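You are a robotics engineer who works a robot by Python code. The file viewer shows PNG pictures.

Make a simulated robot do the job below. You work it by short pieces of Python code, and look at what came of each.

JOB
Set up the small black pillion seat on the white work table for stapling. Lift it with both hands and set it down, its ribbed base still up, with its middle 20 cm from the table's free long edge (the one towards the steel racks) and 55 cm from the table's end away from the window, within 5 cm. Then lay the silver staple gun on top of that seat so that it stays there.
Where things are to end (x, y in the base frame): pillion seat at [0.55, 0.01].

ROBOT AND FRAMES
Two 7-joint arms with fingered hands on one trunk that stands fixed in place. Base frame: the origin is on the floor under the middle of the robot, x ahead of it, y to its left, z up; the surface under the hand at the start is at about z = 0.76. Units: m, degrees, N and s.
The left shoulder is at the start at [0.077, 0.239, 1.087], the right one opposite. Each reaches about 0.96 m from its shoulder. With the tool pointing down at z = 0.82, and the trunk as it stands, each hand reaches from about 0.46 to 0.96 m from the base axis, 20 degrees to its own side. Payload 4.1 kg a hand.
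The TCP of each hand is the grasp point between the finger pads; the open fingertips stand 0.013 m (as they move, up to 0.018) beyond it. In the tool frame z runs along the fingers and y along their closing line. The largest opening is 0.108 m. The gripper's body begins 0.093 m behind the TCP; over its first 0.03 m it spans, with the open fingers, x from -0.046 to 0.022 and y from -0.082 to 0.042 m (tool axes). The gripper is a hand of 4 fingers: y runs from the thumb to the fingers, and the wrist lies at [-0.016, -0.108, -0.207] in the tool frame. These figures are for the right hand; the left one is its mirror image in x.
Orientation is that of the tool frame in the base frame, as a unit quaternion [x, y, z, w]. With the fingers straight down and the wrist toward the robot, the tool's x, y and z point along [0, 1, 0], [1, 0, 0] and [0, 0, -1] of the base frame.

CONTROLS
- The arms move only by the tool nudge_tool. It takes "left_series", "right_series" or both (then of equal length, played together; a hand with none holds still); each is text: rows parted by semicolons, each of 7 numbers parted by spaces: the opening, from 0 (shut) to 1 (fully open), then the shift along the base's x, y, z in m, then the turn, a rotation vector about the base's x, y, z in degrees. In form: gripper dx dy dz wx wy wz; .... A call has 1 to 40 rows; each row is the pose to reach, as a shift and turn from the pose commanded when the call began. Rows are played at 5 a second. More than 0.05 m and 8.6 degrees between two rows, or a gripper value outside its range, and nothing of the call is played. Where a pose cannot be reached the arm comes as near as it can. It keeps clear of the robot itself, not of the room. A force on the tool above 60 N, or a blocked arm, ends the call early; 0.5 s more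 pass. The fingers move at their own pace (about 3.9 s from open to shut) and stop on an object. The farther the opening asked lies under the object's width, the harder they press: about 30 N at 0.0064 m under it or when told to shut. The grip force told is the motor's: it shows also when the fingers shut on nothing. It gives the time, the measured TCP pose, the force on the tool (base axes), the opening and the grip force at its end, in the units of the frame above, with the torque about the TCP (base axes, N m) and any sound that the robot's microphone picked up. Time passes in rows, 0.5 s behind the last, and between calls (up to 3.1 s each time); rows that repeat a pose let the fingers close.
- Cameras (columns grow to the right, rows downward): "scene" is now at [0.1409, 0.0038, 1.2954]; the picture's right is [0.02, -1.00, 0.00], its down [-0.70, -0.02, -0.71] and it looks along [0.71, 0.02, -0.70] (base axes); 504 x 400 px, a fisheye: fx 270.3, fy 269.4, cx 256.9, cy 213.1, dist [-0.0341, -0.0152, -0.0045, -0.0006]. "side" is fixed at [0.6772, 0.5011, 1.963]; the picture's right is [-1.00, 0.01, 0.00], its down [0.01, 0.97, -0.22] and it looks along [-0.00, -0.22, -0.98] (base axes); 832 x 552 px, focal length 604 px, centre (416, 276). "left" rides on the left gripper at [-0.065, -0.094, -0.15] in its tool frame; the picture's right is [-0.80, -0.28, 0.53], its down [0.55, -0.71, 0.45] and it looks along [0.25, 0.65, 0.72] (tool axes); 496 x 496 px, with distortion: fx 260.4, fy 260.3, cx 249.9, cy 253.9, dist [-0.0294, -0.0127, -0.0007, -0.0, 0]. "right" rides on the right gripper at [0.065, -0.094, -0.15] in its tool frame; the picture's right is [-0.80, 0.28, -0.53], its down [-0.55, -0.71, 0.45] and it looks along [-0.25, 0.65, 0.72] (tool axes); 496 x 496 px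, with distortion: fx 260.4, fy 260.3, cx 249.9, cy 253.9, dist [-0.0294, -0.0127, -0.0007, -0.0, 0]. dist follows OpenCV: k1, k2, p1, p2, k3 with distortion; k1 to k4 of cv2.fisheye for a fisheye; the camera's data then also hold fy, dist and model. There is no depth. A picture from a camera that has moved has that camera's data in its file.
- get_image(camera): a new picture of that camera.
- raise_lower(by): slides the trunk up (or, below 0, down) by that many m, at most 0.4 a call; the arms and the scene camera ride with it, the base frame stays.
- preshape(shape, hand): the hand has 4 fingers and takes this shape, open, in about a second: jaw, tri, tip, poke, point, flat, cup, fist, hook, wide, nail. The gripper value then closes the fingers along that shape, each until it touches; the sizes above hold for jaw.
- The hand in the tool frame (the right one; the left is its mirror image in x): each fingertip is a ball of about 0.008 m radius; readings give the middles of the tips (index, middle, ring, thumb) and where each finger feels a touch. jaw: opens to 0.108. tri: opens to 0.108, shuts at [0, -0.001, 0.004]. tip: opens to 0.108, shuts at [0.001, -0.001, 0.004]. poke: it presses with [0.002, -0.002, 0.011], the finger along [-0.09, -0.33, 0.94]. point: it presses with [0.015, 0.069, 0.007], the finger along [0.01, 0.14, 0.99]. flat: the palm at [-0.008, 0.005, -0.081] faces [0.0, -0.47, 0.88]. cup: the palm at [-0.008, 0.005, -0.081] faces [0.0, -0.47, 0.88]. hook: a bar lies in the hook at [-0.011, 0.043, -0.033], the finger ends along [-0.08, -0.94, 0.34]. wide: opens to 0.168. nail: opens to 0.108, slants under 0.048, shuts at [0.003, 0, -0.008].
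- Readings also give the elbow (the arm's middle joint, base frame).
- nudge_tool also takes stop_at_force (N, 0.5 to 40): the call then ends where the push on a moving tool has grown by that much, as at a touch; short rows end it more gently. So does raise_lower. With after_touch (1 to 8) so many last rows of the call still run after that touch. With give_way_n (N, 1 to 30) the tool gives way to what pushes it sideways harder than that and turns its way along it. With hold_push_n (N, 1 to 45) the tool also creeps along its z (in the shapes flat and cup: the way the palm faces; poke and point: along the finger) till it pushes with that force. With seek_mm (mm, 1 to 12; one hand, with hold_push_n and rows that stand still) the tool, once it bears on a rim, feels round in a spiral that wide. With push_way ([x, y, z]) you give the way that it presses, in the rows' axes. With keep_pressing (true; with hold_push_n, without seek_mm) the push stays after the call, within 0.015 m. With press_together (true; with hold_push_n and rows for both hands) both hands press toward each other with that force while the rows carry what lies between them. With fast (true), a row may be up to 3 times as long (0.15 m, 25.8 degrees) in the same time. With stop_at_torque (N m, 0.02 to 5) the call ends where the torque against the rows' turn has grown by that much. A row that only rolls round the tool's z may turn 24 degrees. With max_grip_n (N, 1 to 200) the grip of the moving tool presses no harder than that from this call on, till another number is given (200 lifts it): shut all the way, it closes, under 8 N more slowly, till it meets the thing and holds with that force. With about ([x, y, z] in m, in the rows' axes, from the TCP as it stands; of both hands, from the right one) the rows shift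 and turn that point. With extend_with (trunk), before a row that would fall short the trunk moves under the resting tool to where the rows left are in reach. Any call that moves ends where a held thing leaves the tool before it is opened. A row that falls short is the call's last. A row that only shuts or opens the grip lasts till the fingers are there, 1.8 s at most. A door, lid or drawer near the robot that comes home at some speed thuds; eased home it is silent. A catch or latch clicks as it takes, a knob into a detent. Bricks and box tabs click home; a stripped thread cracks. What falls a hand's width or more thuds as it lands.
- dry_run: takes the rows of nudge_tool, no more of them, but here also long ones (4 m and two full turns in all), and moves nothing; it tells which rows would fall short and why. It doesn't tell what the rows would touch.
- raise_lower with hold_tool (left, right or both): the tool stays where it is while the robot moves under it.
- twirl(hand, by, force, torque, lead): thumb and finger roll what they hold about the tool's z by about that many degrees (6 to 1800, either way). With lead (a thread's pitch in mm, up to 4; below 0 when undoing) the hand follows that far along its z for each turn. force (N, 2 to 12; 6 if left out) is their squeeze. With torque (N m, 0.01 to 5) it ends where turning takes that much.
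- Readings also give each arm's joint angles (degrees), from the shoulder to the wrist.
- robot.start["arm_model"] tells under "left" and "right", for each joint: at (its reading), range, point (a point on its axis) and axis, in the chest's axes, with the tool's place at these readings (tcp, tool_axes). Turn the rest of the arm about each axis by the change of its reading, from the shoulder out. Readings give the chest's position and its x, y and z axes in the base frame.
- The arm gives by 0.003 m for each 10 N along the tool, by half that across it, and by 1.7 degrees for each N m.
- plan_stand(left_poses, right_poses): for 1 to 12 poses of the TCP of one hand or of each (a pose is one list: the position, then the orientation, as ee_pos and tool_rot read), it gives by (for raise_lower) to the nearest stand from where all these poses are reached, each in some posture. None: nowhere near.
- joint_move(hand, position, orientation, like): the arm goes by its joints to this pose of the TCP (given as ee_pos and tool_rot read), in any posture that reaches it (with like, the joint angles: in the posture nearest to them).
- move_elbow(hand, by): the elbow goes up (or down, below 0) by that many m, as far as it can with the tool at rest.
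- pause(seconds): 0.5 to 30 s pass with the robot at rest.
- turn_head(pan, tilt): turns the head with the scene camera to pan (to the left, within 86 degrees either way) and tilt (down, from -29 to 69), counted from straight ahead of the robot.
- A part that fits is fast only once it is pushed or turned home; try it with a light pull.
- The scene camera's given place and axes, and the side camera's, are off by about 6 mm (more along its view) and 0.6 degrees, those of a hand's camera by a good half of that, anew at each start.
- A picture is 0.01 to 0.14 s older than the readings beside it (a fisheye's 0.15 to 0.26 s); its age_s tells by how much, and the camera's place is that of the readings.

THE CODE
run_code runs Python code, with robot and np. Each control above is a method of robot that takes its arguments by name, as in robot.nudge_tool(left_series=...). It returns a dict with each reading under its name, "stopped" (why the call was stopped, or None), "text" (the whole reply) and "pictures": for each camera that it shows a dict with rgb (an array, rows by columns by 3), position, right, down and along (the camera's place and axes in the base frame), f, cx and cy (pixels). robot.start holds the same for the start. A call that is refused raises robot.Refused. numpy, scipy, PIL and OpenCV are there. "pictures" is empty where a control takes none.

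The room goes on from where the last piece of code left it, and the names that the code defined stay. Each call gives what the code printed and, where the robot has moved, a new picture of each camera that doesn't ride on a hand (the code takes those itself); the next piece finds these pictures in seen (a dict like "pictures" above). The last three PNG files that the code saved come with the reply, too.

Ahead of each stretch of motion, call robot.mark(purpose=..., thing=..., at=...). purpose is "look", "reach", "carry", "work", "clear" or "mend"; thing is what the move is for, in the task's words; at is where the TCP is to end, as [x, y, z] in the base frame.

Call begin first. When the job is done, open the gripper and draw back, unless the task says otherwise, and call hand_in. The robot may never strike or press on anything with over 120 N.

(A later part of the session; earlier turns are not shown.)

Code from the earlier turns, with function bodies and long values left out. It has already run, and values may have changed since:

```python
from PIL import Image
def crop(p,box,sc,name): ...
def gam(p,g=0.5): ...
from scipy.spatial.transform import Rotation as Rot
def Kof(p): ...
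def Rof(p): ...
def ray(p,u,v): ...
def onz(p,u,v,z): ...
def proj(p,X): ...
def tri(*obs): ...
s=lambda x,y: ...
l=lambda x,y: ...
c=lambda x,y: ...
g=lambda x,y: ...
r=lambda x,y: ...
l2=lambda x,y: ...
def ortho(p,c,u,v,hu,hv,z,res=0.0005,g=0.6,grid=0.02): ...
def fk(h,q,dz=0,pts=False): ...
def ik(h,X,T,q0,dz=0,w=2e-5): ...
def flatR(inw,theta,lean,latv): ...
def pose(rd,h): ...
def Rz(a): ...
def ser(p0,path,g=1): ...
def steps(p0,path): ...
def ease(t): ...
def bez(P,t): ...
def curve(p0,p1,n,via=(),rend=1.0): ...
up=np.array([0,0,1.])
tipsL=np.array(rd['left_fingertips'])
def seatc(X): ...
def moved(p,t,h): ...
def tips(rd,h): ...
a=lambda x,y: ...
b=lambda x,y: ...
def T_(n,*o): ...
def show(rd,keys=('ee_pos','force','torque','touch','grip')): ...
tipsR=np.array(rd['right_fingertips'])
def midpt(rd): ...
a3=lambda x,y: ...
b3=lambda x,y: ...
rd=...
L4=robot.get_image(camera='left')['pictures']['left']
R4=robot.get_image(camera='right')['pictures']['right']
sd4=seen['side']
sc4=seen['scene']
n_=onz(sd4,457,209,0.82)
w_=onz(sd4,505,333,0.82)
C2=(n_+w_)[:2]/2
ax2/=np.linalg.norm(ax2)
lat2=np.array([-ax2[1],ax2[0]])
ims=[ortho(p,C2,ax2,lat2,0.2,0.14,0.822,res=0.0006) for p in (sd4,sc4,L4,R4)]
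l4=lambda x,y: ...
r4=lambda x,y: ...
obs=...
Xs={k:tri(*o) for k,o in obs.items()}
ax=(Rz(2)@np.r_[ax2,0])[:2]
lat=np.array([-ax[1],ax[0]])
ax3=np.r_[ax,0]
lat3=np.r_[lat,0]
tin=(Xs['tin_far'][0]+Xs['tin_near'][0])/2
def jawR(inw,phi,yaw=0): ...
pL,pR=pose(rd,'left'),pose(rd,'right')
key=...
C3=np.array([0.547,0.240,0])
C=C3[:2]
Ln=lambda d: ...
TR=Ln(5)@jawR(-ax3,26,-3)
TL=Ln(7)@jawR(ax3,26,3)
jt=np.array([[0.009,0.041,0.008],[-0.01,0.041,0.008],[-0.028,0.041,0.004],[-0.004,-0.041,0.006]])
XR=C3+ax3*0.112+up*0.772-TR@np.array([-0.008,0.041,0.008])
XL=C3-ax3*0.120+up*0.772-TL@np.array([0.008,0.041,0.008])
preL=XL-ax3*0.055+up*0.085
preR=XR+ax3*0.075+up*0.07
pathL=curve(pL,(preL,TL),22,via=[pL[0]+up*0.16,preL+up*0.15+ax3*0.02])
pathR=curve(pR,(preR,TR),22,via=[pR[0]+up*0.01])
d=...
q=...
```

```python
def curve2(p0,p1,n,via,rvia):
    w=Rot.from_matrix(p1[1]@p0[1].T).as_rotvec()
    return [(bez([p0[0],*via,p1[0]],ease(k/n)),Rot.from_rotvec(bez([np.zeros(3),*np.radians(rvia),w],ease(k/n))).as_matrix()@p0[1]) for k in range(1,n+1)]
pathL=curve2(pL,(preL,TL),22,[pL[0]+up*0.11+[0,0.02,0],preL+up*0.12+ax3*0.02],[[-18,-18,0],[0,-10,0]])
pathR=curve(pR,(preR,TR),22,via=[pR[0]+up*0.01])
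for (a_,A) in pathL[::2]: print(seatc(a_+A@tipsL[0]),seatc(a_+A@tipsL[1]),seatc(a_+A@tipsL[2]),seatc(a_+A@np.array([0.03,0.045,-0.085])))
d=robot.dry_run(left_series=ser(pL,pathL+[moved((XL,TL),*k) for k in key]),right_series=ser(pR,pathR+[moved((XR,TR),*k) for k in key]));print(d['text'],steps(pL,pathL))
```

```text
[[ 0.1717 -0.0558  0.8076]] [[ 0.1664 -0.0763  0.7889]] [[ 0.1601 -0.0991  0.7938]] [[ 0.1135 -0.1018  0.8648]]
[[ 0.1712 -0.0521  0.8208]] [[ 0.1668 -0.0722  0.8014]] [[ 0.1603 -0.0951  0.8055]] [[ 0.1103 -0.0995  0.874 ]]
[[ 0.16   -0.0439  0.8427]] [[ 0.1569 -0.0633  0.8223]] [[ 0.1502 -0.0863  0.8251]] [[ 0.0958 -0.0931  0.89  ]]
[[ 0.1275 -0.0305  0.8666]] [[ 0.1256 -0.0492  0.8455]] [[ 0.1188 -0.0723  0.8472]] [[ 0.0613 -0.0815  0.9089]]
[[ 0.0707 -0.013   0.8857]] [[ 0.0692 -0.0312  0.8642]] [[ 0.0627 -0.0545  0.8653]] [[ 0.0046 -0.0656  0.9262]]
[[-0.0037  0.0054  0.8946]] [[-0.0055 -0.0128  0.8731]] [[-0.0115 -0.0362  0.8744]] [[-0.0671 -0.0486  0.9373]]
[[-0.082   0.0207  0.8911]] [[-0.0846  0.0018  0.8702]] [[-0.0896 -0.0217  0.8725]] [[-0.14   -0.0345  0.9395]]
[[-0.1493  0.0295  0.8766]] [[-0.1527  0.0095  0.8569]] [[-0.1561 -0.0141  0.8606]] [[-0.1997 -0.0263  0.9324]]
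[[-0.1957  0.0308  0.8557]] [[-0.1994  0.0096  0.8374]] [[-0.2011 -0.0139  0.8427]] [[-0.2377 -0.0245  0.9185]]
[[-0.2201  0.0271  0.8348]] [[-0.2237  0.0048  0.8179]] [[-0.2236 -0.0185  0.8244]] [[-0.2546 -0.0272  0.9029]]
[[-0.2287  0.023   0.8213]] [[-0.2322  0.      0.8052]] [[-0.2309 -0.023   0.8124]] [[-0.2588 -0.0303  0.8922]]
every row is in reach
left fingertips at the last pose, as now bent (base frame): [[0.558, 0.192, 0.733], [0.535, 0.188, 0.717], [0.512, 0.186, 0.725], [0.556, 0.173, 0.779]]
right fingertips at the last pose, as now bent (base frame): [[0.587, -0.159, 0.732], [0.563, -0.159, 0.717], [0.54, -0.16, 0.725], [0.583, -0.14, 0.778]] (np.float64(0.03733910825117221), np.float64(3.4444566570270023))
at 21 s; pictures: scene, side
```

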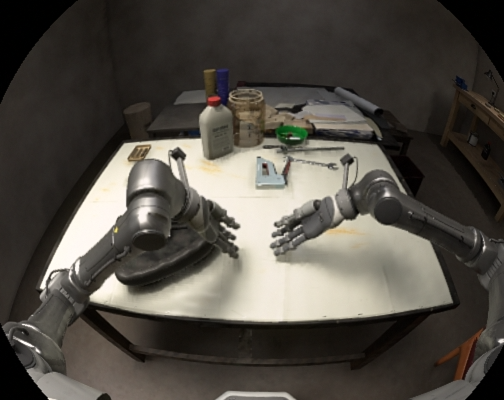

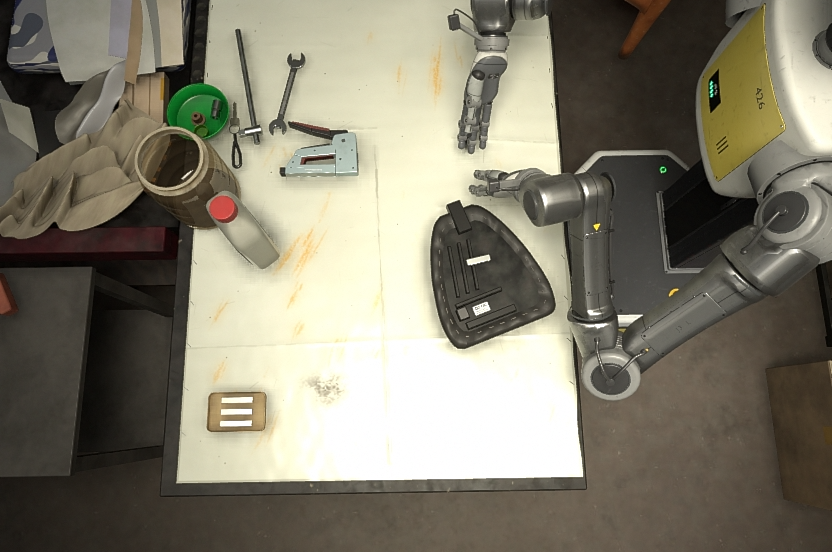

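```python
pathL=curve2(pL,(preL,TL),22,[pL[0]+up*0.14+[0,0.01,0],preL+up*0.13+ax3*0.02],[[-21,-21,0],[0,-11,0]])
d=robot.dry_run(left_series=ser(pL,pathL),right_series=ser(pR,pathR));print(d['text'],steps(pL,pathL))
if 'every row is in reach' in d['text']:
    robot.mark(purpose='mend',thing='pillion seat',at=XL.round(3).tolist())
    rd=robot.nudge_tool(left_series=ser(pL,pathL),right_series=ser(pR,pathR));show(rd)
    if not rd['stopped']:
        robot.preshape(shape='jaw',hand='left');rd=robot.preshape(shape='jaw',hand='right');show(rd)
    L5=robot.get_image(camera='left')['pictures']['left'];R5=robot.get_image(camera='right')['pictures']['right'];sd5=robot.get_image(camera='side')['pictures']['side'];sc5=robot.get_image(camera='scene')['pictures']['scene']
    ims=[ortho(p,C,ax,lat,0.2,0.14,0.822,res=0.0006) for p in (sd5,sc5,L5,R5)]
    Image.fromarray(np.vstack([np.hstack(ims[:2]),np.hstack(ims[2:])])).save('c.png')
    crop(gam(L5,0.7),(0,0,496,496),2,'a.png');crop(gam(R5,0.7),(0,0,496,496),2,'b.png')
    print(seatc(tips(rd,'left')),seatc(tips(rd,'right')),preL,preR,sep='\n')
```

```text
every row is in reach
left fingertips at the last pose, as now bent (base frame): [[0.486, 0.469, 0.818], [0.465, 0.459, 0.802], [0.442, 0.45, 0.81], [0.489, 0.45, 0.864]]
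right fingertips at the last pose, as now bent (base frame): [[0.656, 0.017, 0.802], [0.633, 0.01, 0.787], [0.611, 0.003, 0.795], [0.647, 0.034, 0.848]] (np.float64(0.037865400712037), np.float64(3.6605621121617906))
stopped: None
clock: 25.7
left_ee_pos: [0.4922, 0.3956, 0.8966]
left_tool_rot: [-0.139, 0.833, -0.511, 0.161]
left_force: [0.5, -0.9, 0.1]
left_torque: [0.0, 0.01, -0.03]
left_grip_width: 0.1038
left_gripper_force: 0.2
left_fingertips: [[-0.0124, 0.1045, -0.0273], [0.0108, 0.1149, -0.0211], [0.0353, 0.1064, -0.0259], [-0.0141, 0.0541, -0.03]]
left_joint angles: [0.9, 62.2, 19.7, 130.5, 88.8, -95.5, 147.9]
right_ee_pos: [0.6159, 0.0761, 0.8842]
right_tool_rot: [0.832, 0.154, -0.046, -0.532]
right_force: [0.1, 0.0, -0.6]
right_torque: [0.03, 0.06, 0.0]
right_grip_width: 0.1038
right_gripper_force: 0.0
right_fingertips: [[0.0127, 0.1038, -0.0272], [-0.0119, 0.1157, -0.021], [-0.0346, 0.1055, -0.027], [0.0141, 0.054, -0.0307]]
right_joint angles: [72.4, 36.9, -60.7, 100.8, 92.3, -72.9, 145.2]
stopped: None
clock: 27.5
left_ee_pos: [0.4922, 0.3956, 0.8966]
left_tool_rot: [-0.139, 0.833, -0.511, 0.161]
left_force: [0.0, -0.2, 0.4]
left_torque: [0.03, -0.03, -0.01]
left_grip_width: 0.1051
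left_gripper_force: 0.0
left_fingertips: [[-0.0086, 0.0613, 0.0045], [0.0089, 0.0622, 0.0048], [0.0276, 0.0616, 0.0001], [0.0071, -0.0611, 0.002]]
left_joint angles: [0.9, 62.2, 19.7, 130.5, 88.9, -95.5, 147.9]
right_ee_pos: [0.6158, 0.0761, 0.8843]
right_tool_rot: [0.832, 0.154, -0.046, -0.532]
right_force: [-0.5, 0.5, -0.3]
right_torque: [0.01, 0.0, 0.0]
right_grip_width: 0.1042
right_gripper_force: 0.0
right_fingertips: [[0.008, 0.062, 0.0029], [-0.0101, 0.0642, 0.004], [-0.0278, 0.0656, -0.0018], [-0.0064, -0.0544, 0.0037]]
right_joint angles: [72.4, 36.9, -60.7, 100.9, 92.2, -72.8, 145.3]
[[-0.188   0.018   0.8409]
 [-0.1872  0.0008  0.8377]
 [-0.1902 -0.0183  0.8379]
 [-0.1362 -0.009   0.9496]]
[[ 0.2024  0.0185  0.828 ]
 [ 0.2015  0.0007  0.824 ]
 [ 0.2065 -0.0173  0.8237]
 [ 0.1503 -0.0024  0.931 ]]
[0.4924 0.3954 0.8981]
[0.6138 0.0764 0.8829]
at 28 s; pictures: scene, side, c.png, a.png, b.png
```

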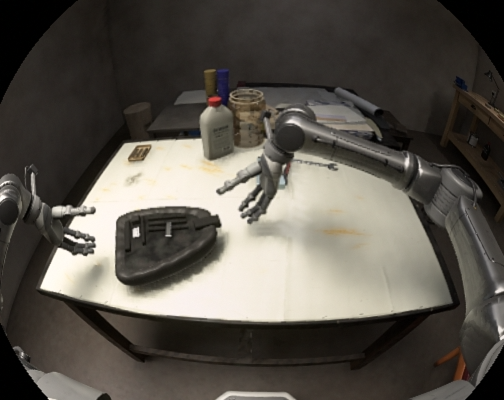

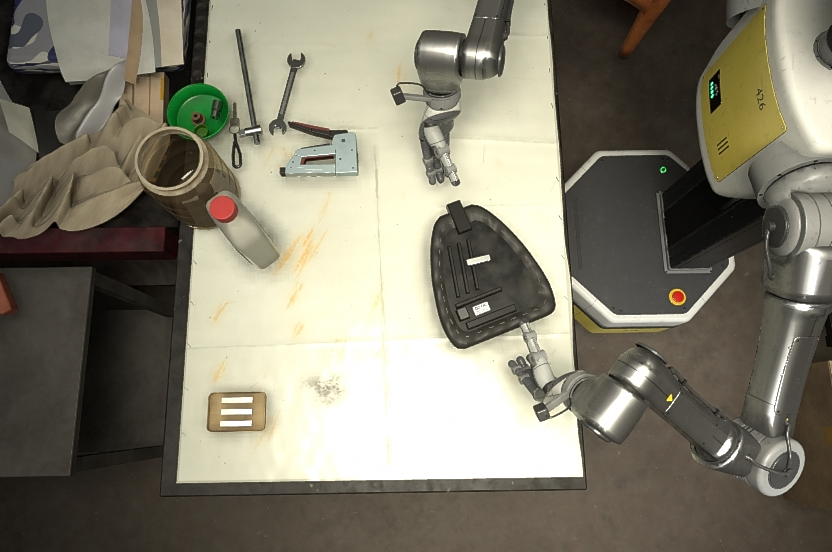

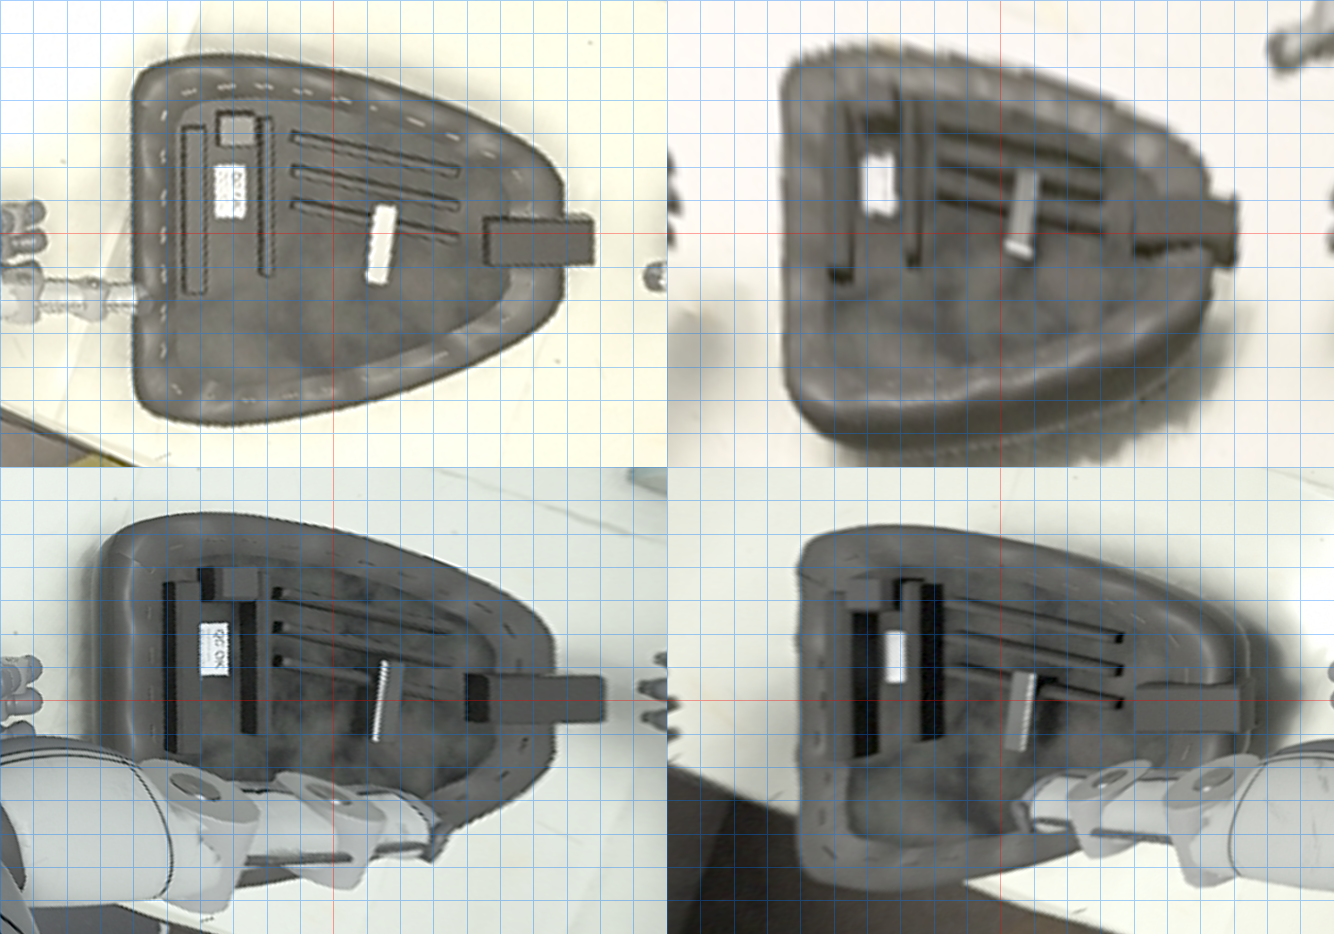

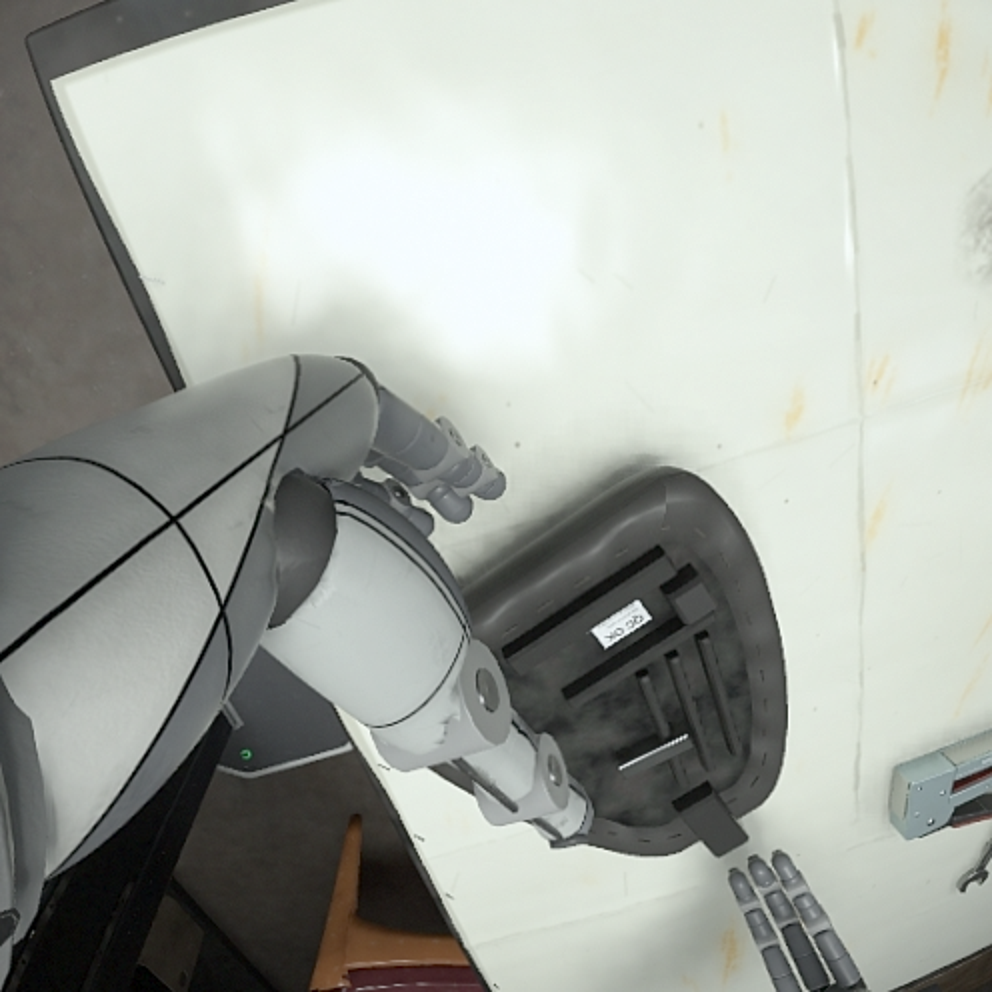

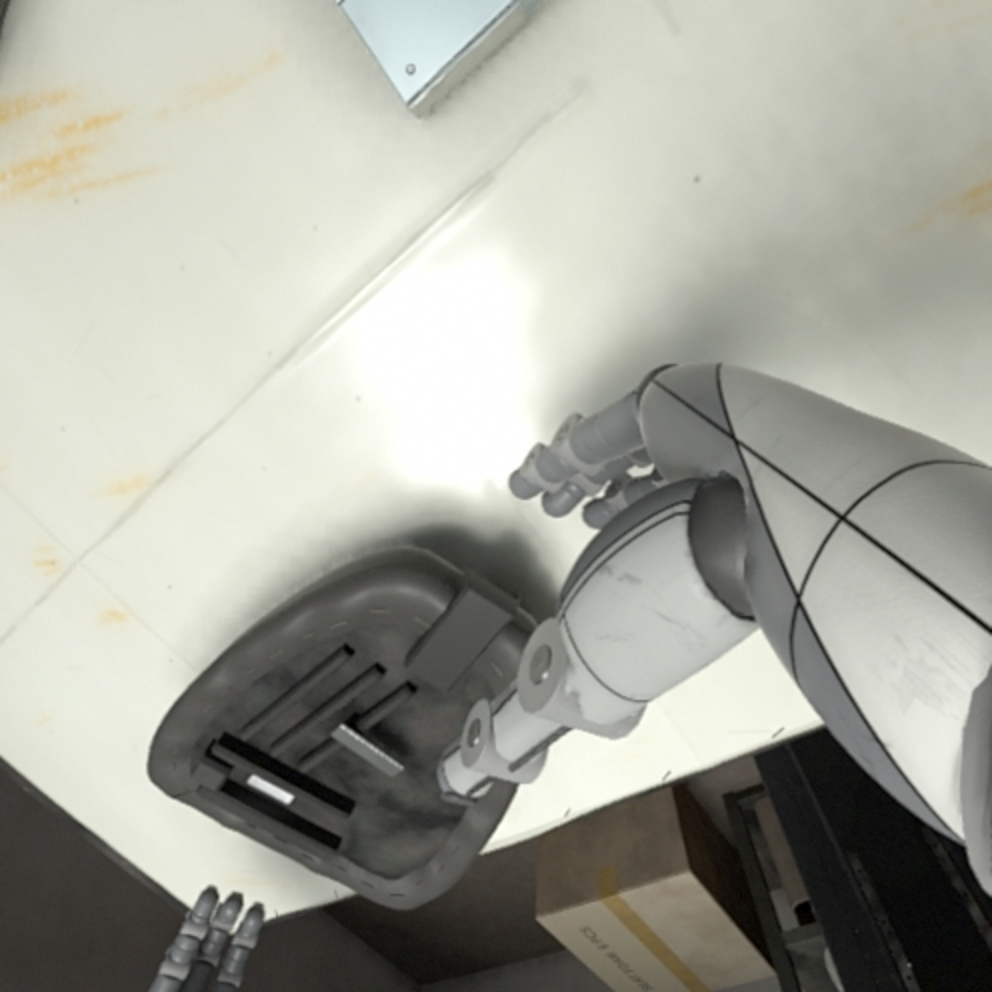

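```python
C3=C3+0.007*ax3-0.002*lat3;C=C3[:2]
cL,cR=(preL,TL),(preR,TR)
XL=C3-ax3*0.150+up*0.776-TL@np.array([0.008,0.041,0.008])
XR=C3+ax3*0.148+up*0.775-TR@np.array([-0.008,0.041,0.008])
rd=robot.nudge_tool(left_series=ser(cL,curve(cL,(XL,TL),10,via=[XL-0.025*ax3+up*0.015]),0.62),right_series=ser(cR,curve(cR,(XR,TR),10,via=[XR+0.035*ax3+up*0.012]),0.62))
cL,cR=(XL,TL),(XR,TR)
show(rd);tl,tr=seatc(tips(rd,'left')),seatc(tips(rd,'right'));print(tl,tr,sep='\n')
if not rd['stopped'] and 'left_touch' not in rd and 'right_touch' not in rd:
    dL=ax3*(-0.114-tl[1,0])+up*(0.7715-tl[:3,2].min())-lat3*tl[:3,1].mean()
    dR=ax3*(0.108-tr[1,0])+up*(0.7715-tr[:3,2].min())-lat3*(tr[:3,1].mean()+tr[3,1])/2
    XL=XL+dL;XR=XR+dR
    rd=robot.nudge_tool(left_series=ser(cL,curve(cL,(XL,TL),8,via=[XL-0.03*ax3]),0.62),right_series=ser(cR,curve(cR,(XR,TR),8,via=[XR+0.03*ax3]),0.62),stop_at_force=8)
    show(rd);tl,tr=seatc(tips(rd,'left')),seatc(tips(rd,'right'));print(tl,tr,sep='\n')
def look():
    global Lk,Rk,sdk,sck
    Lk,Rk,sdk,sck=[robot.get_image(camera=c_)['pictures'][c_] for c_ in('left','right','side','scene')]
look();crop(gam(Lk,0.6),(130,160,450,480),3,'a.png');crop(gam(Rk,0.6),(50,160,370,480),3,'b.png');crop(gam(sck,0.6),(60,170,280,310),5,'c.png')
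```

```text
stopped: None
clock: 30.1
left_ee_pos: [0.5021, 0.3658, 0.8172]
left_tool_rot: [-0.139, 0.833, -0.511, 0.161]
left_force: [-0.5, -0.2, 1.2]
left_torque: [0.01, 0.0, 0.0]
left_grip_width: 0.066
left_gripper_force: 0.1
left_fingertips: [[-0.0096, 0.0409, 0.0049], [0.0101, 0.0407, 0.0042], [0.0286, 0.0421, -0.0005], [0.0044, -0.0406, 0.0032]]
left_joint angles: [-0.6, 55.3, 8.9, 130.5, 76.2, -90.4, 145.7]
right_ee_pos: [0.6007, 0.1072, 0.8159]
right_tool_rot: [0.832, 0.154, -0.046, -0.532]
right_force: [0.5, 0.2, 0.4]
right_torque: [0.01, 0.0, -0.01]
right_grip_width: 0.0686
right_gripper_force: 0.2
right_fingertips: [[0.0094, 0.0408, 0.0042], [-0.0098, 0.0404, 0.0034], [-0.027, 0.0424, -0.0005], [-0.004, -0.0413, 0.003]]
right_joint angles: [68.0, 31.9, -64.9, 99.7, 84.9, -68.6, 146.8]
[[-0.1544  0.018   0.7797]
 [-0.154  -0.0016  0.7777]
 [-0.1579 -0.0203  0.7761]
 [-0.1198 -0.0036  0.8517]]
[[ 0.1506  0.0176  0.7783]
 [ 0.1503 -0.0016  0.7773]
 [ 0.1538 -0.0189  0.7757]
 [ 0.1153 -0.0006  0.8514]]
stopped: stopped in row 8 (left hand): the force on the tool changed by as much as was asked; the commanded pose now lies on the row's line, as far along as the tool got
clock: 32.6
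left_ee_pos: [0.5124, 0.339, 0.8134]
left_tool_rot: [-0.14, 0.836, -0.507, 0.158]
left_force: [-0.6, 2.9, 3.4]
left_torque: [0.2, 0.08, 0.02]
left_grip_width: 0.0666
left_gripper_force: 0.1
left_fingertips: [[-0.0095, 0.0405, 0.0053], [0.0098, 0.0412, 0.0055], [0.0286, 0.0421, -0.0005], [0.0044, -0.0406, 0.0032]]
left_touch: [[-0.008, 0.0366, 0.0095], [0.0114, 0.0608, -0.0056], -, -]
left_joint angles: [3.1, 54.3, 3.9, 131.5, 73.2, -90.9, 149.8]
right_ee_pos: [0.5917, 0.1351, 0.8133]
right_tool_rot: [0.835, 0.156, -0.044, -0.526]
right_force: [-0.2, -2.6, 3.1]
right_torque: [-0.21, -0.03, 0.0]
right_grip_width: 0.0684
right_gripper_force: 0.0
right_fingertips: [[0.0094, 0.0408, 0.0042], [-0.0098, 0.0404, 0.0034], [-0.027, 0.0424, -0.0005], [-0.004, -0.0413, 0.003]]
right_touch: [-, [-0.0102, 0.0613, -0.0048], -, -]
right_joint angles: [68.8, 28.6, -65.9, 99.0, 82.5, -68.7, 149.9]
stopped in row 8 (left hand): the force on the tool changed by as much as was asked; the commanded pose now lies on the row's line, as far along as the tool got
[[-0.1256  0.0179  0.7761]
 [-0.1248 -0.0011  0.7731]
 [-0.1296 -0.0203  0.7726]
 [-0.0907 -0.0032  0.8477]]
[[ 0.1219  0.0191  0.7759]
 [ 0.1215 -0.0001  0.7749]
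 [ 0.1251 -0.0174  0.7733]
 [ 0.0856  0.0007  0.8484]]
at 33 s; pictures: scene, side, a.png, b.png, c.png
```

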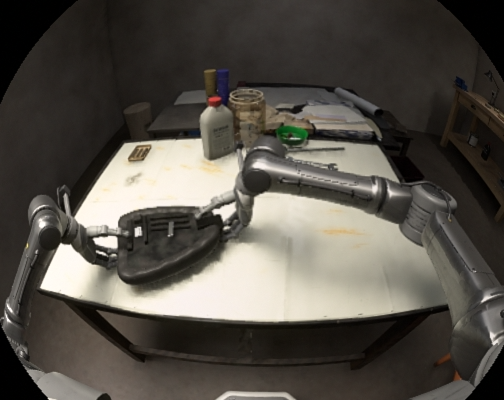

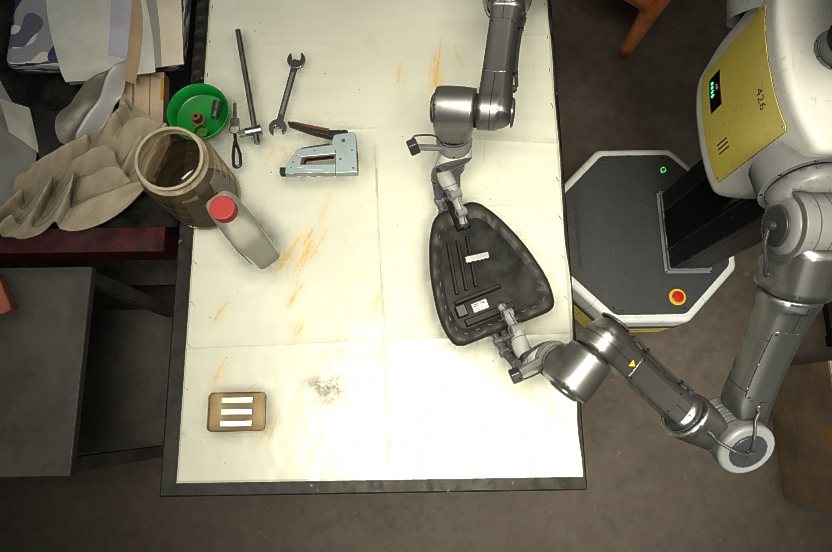

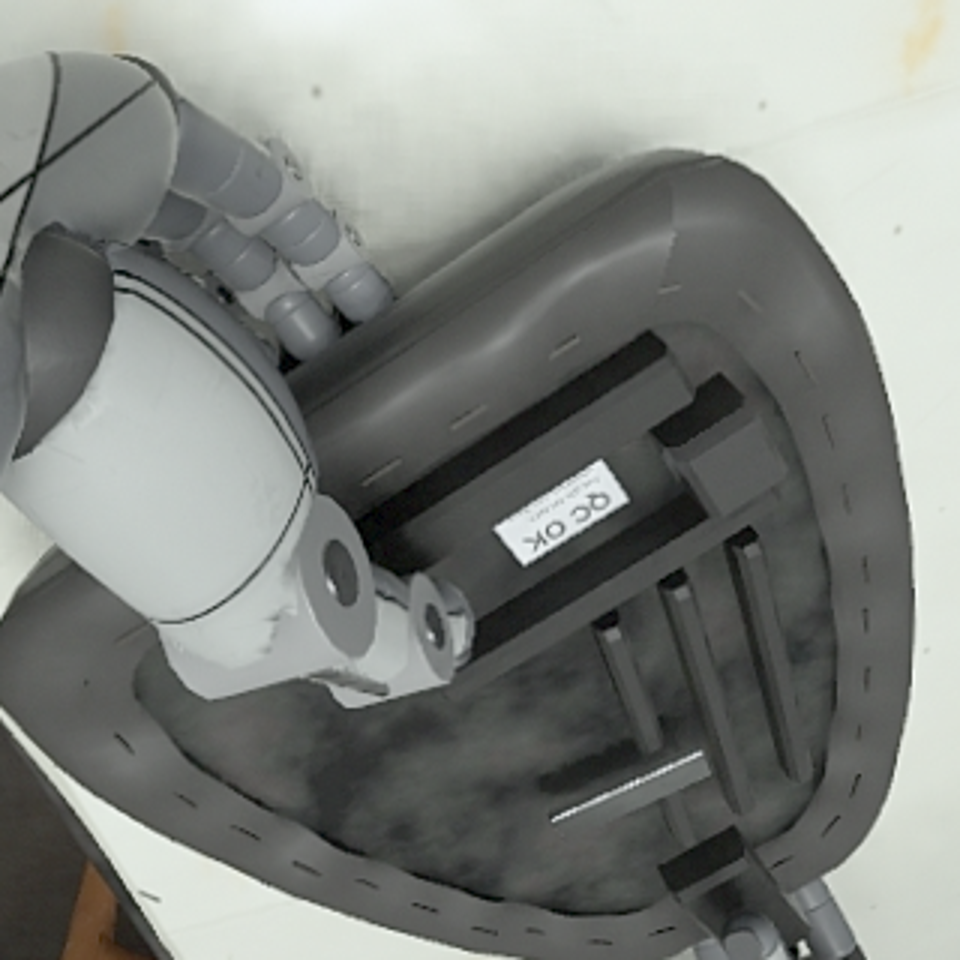

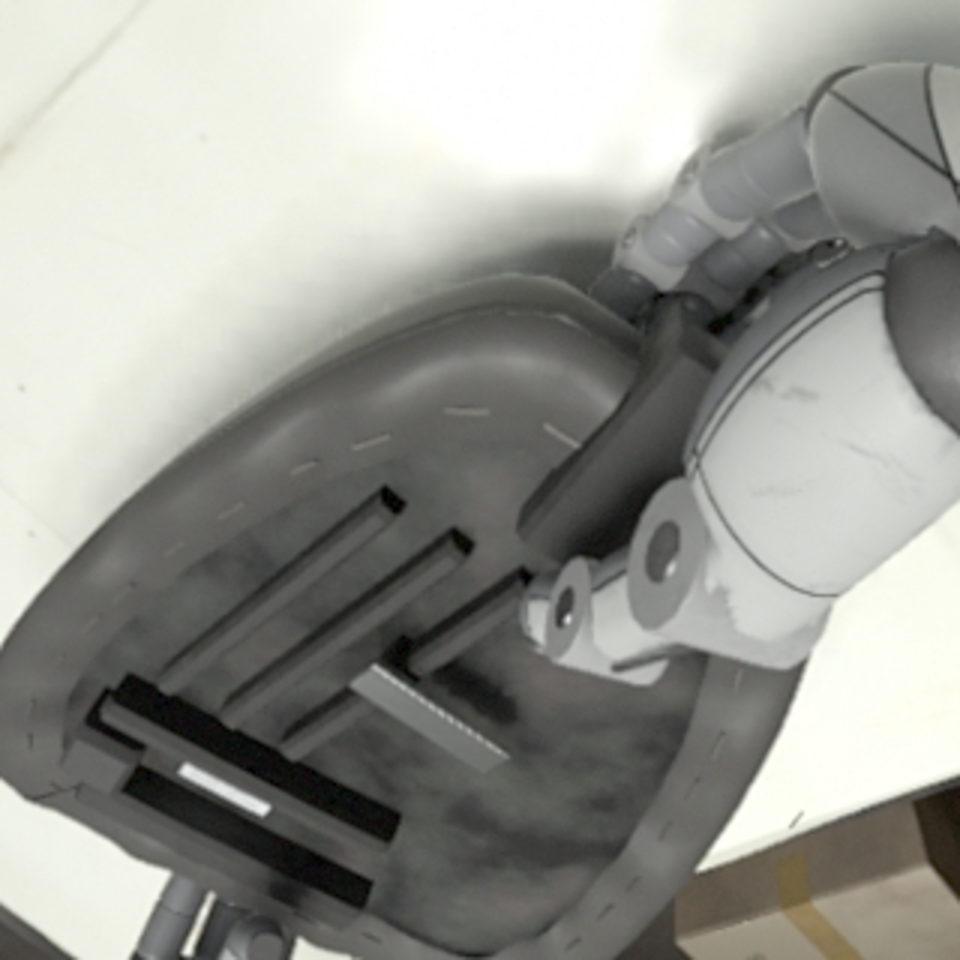

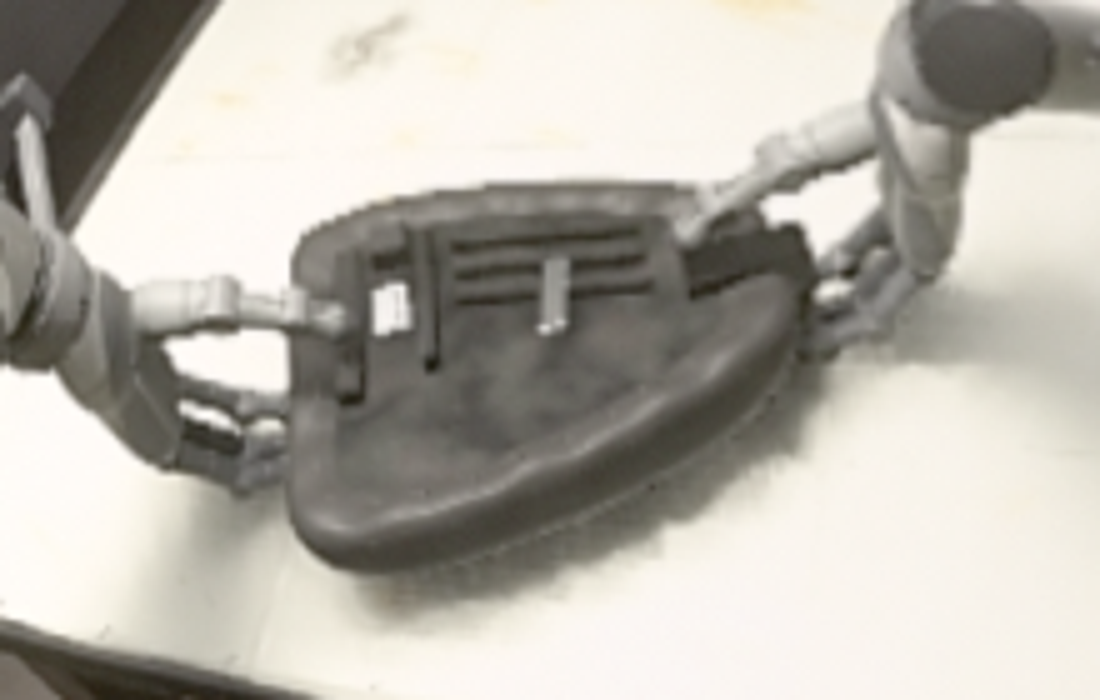

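```python
def rws(ds,g): return '; '.join('%.3f %.4f %.4f %.4f 0 0 0'%(gg,*d) for d,gg in zip(ds,np.broadcast_to(g,len(ds))))
dR=-ax3*0.003+up*0.002
rd=robot.nudge_tool(right_series=rws([up*0.002-ax3*0.001,dR,dR],[0.62,0.6,0.0]),max_grip_n=20)
show(rd);tl,tr=seatc(tips(rd,'left')),seatc(tips(rd,'right'));print(tl,tr,sep='\n')
look();crop(gam(Lk,0.6),(130,160,450,480),3,'a.png');crop(gam(Rk,0.6),(50,160,370,480),3,'b.png');crop(gam(sck,0.6),(60,170,280,310),5,'c.png')
```

```text
stopped: None
clock: 34.2
left_ee_pos: [0.5123, 0.3389, 0.8134]
left_tool_rot: [-0.141, 0.835, -0.508, 0.159]
left_force: [-0.8, 3.3, 4.2]
left_torque: [0.24, 0.06, -0.03]
left_grip_width: 0.0679
left_gripper_force: 0.1
left_fingertips: [[-0.0083, 0.0415, 0.0052], [0.0098, 0.0412, 0.0055], [0.0286, 0.0421, -0.0005], [0.0044, -0.0406, 0.0032]]
left_touch: [[-0.0083, 0.0367, 0.0086], [0.011, 0.0616, -0.0059], -, -]
left_joint angles: [2.9, 54.2, 4.1, 131.6, 73.1, -90.8, 149.7]
right_ee_pos: [0.5908, 0.1361, 0.8131]
right_tool_rot: [0.835, 0.155, -0.045, -0.527]
right_force: [1.2, -3.7, 0.2]
right_torque: [-0.09, -0.04, -0.02]
right_grip_width: 0.0573
right_gripper_force: 4.8
right_fingertips: [[0.0095, 0.0388, 0.0048], [-0.0099, 0.0388, 0.0043], [-0.0266, 0.0366, -0.0002], [-0.003, -0.0331, 0.0029]]
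right_touch: [[0.0096, 0.0347, 0.0079], [-0.0093, 0.0332, 0.0065], [-0.0267, 0.0319, 0.0045], [-0.0051, -0.0261, 0.0058]]
right_joint angles: [68.8, 28.5, -65.9, 99.1, 82.4, -68.6, 150.2]
[[-0.1259  0.0167  0.7751]
 [-0.1246 -0.0013  0.773 ]
 [-0.1294 -0.0204  0.7725]
 [-0.0907 -0.0033  0.8477]]
[[ 0.1191  0.0186  0.7772]
 [ 0.1187 -0.0008  0.7757]
 [ 0.1209 -0.0179  0.7782]
 [ 0.0882  0.0018  0.8411]]
at 34 s; pictures: scene, side, a.png, b.png, c.png
```

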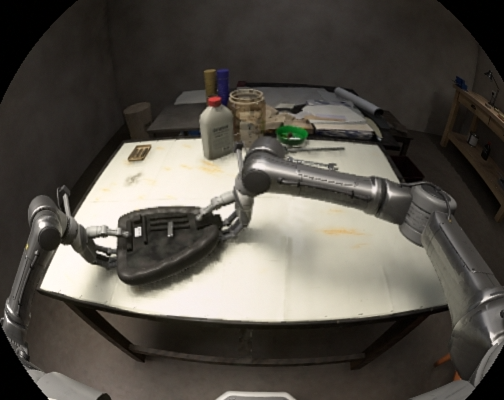

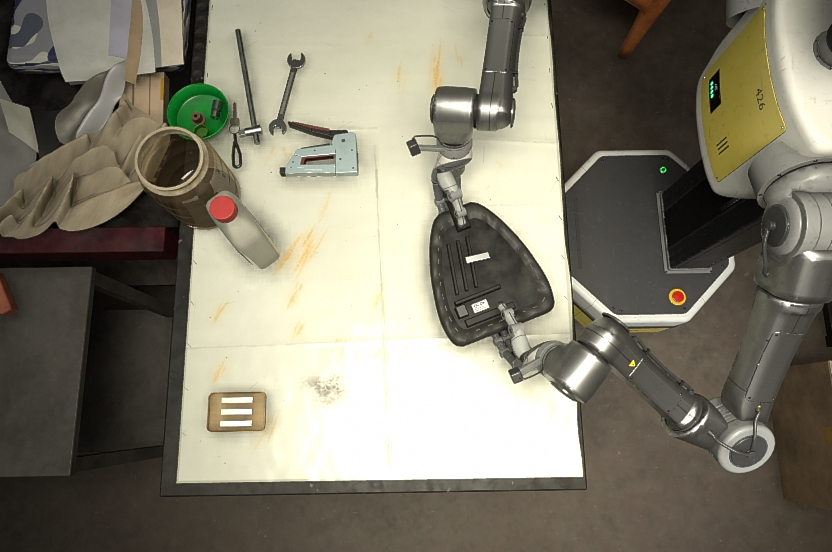

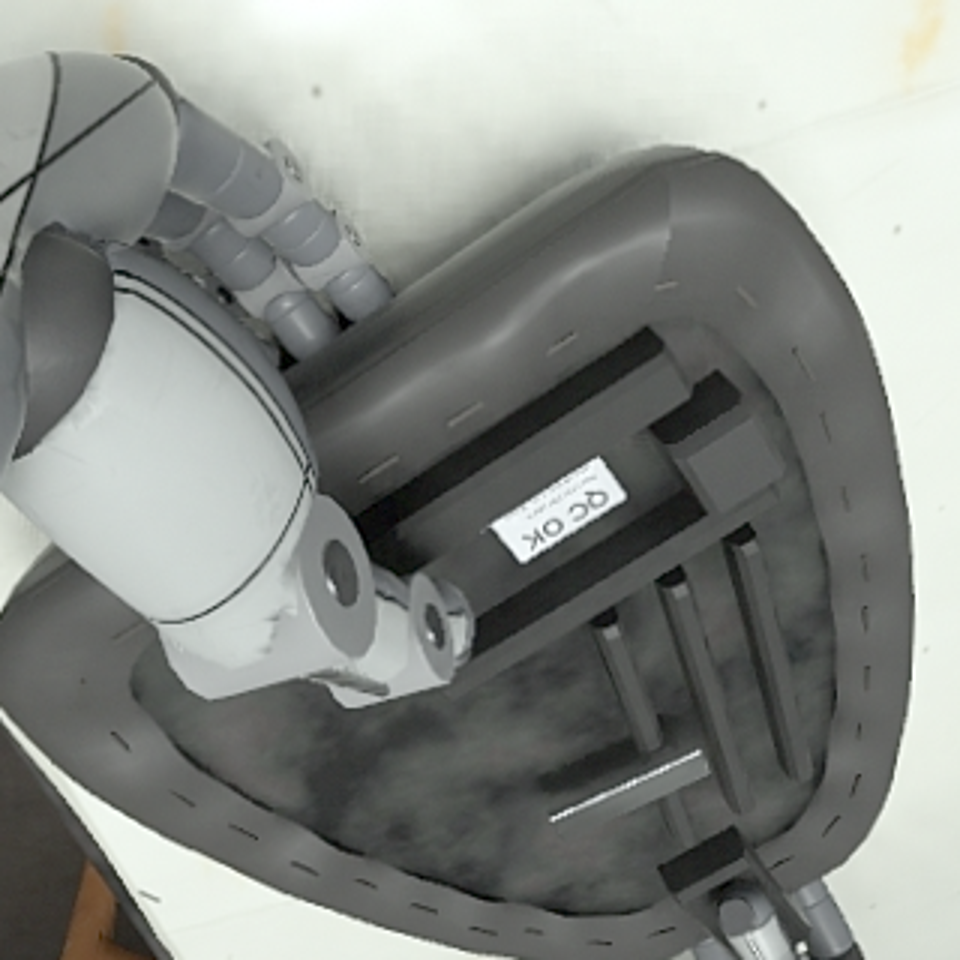

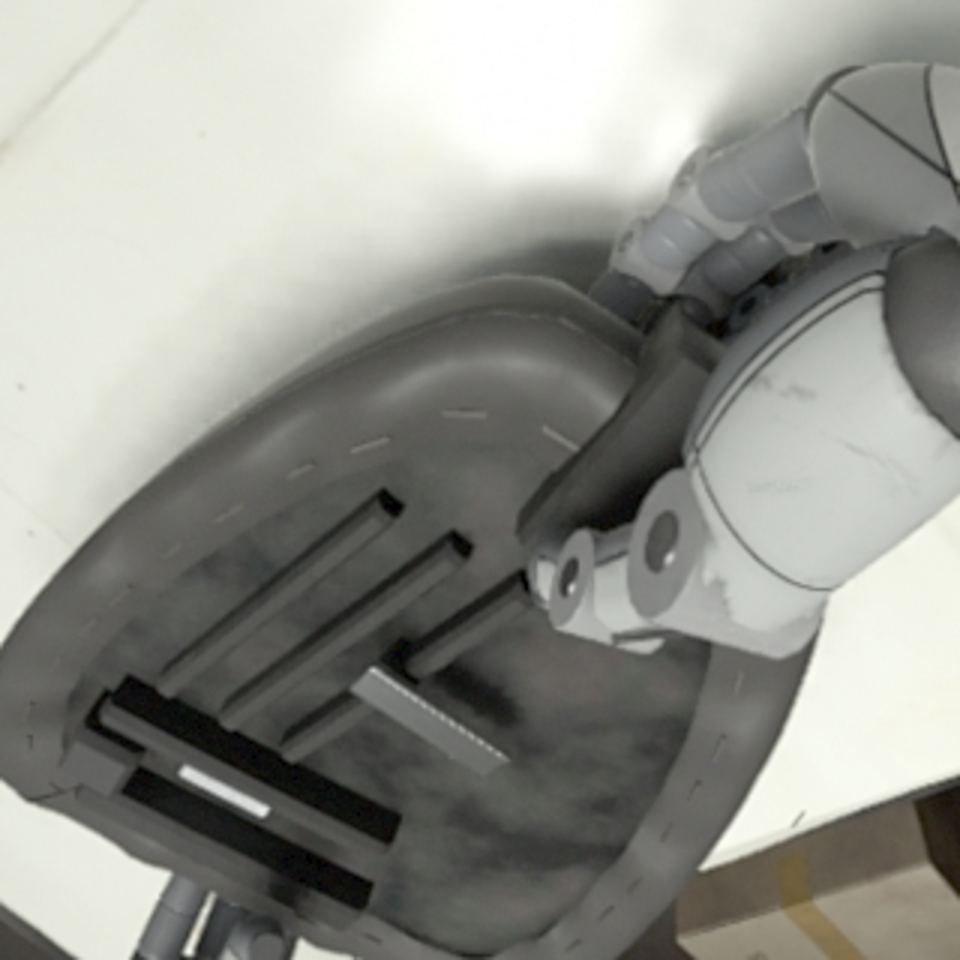

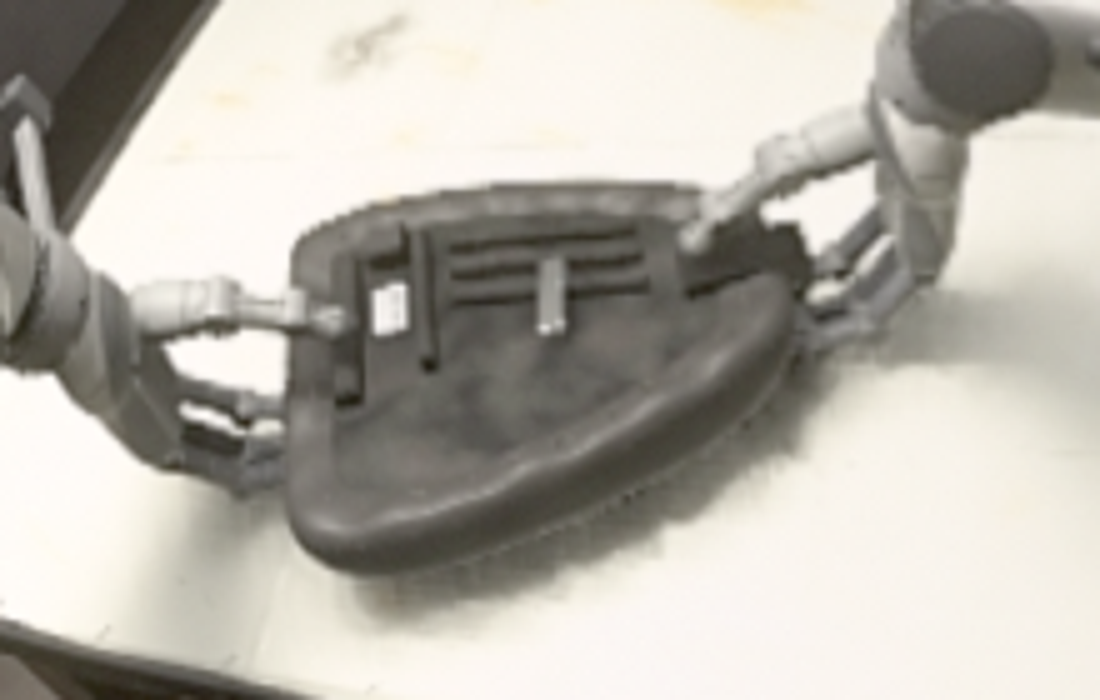

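```python
dL=ax3*0.006+up*0.003;dR=-ax3*0.003
rd=robot.nudge_tool(left_series=rws([dL*0.5,dL,dL],[0.62,0.62,0.0]),right_series=rws([dR*0.5,dR,dR],0.0),max_grip_n=9)
show(rd);tl,tr=seatc(tips(rd,'left')),seatc(tips(rd,'right'));print(tl,tr,sep='\n')
look();crop(gam(Lk,0.6),(130,160,450,480),3,'a.png');crop(gam(sck,0.6),(60,170,280,310),5,'c.png')
```

```text
stopped: None
clock: 37.6
left_ee_pos: [0.513, 0.3357, 0.8159]
left_tool_rot: [-0.143, 0.837, -0.503, 0.16]
left_force: [-4.0, 10.2, 1.9]
left_torque: [0.41, 0.19, 0.02]
left_grip_width: 0.0602
left_gripper_force: 4.8
left_fingertips: [[-0.0088, 0.0444, 0.0031], [0.0096, 0.0443, 0.0041], [0.0278, 0.0433, 0.0], [0.002, -0.0276, 0.0028]]
left_touch: [[-0.009, 0.0405, 0.0078], [0.0097, 0.0396, 0.0051], [0.0271, 0.0365, 0.0035], [0.0029, -0.0207, 0.0055]]
left_joint angles: [3.7, 54.4, 3.4, 132.1, 72.9, -91.4, 150.9]
right_ee_pos: [0.591, 0.1364, 0.813]
right_tool_rot: [0.836, 0.155, -0.044, -0.524]
right_force: [3.7, -9.4, -0.9]
right_torque: [-0.22, -0.08, -0.03]
right_grip_width: 0.057
right_gripper_force: 4.7
right_fingertips: [[0.0095, 0.0388, 0.0048], [-0.0085, 0.0392, 0.0046], [-0.0266, 0.0366, -0.0002], [-0.003, -0.0331, 0.0029]]
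right_touch: [[0.0089, 0.0347, 0.0083], [-0.0097, 0.0343, 0.0074], [-0.0263, 0.0308, 0.004], [-0.0037, -0.0259, 0.0059]]
right_joint angles: [68.9, 28.4, -66.0, 99.2, 82.2, -68.8, 150.4]
[[-0.1263  0.0167  0.7762]
 [-0.1244 -0.0015  0.7736]
 [-0.1265 -0.02    0.774 ]
 [-0.0935 -0.0002  0.8389]]
[[ 0.1192  0.0189  0.7772]
 [ 0.1187  0.001   0.7753]
 [ 0.1209 -0.0176  0.7781]
 [ 0.0878  0.0021  0.8409]]
at 38 s; pictures: scene, side, a.png, c.png
```

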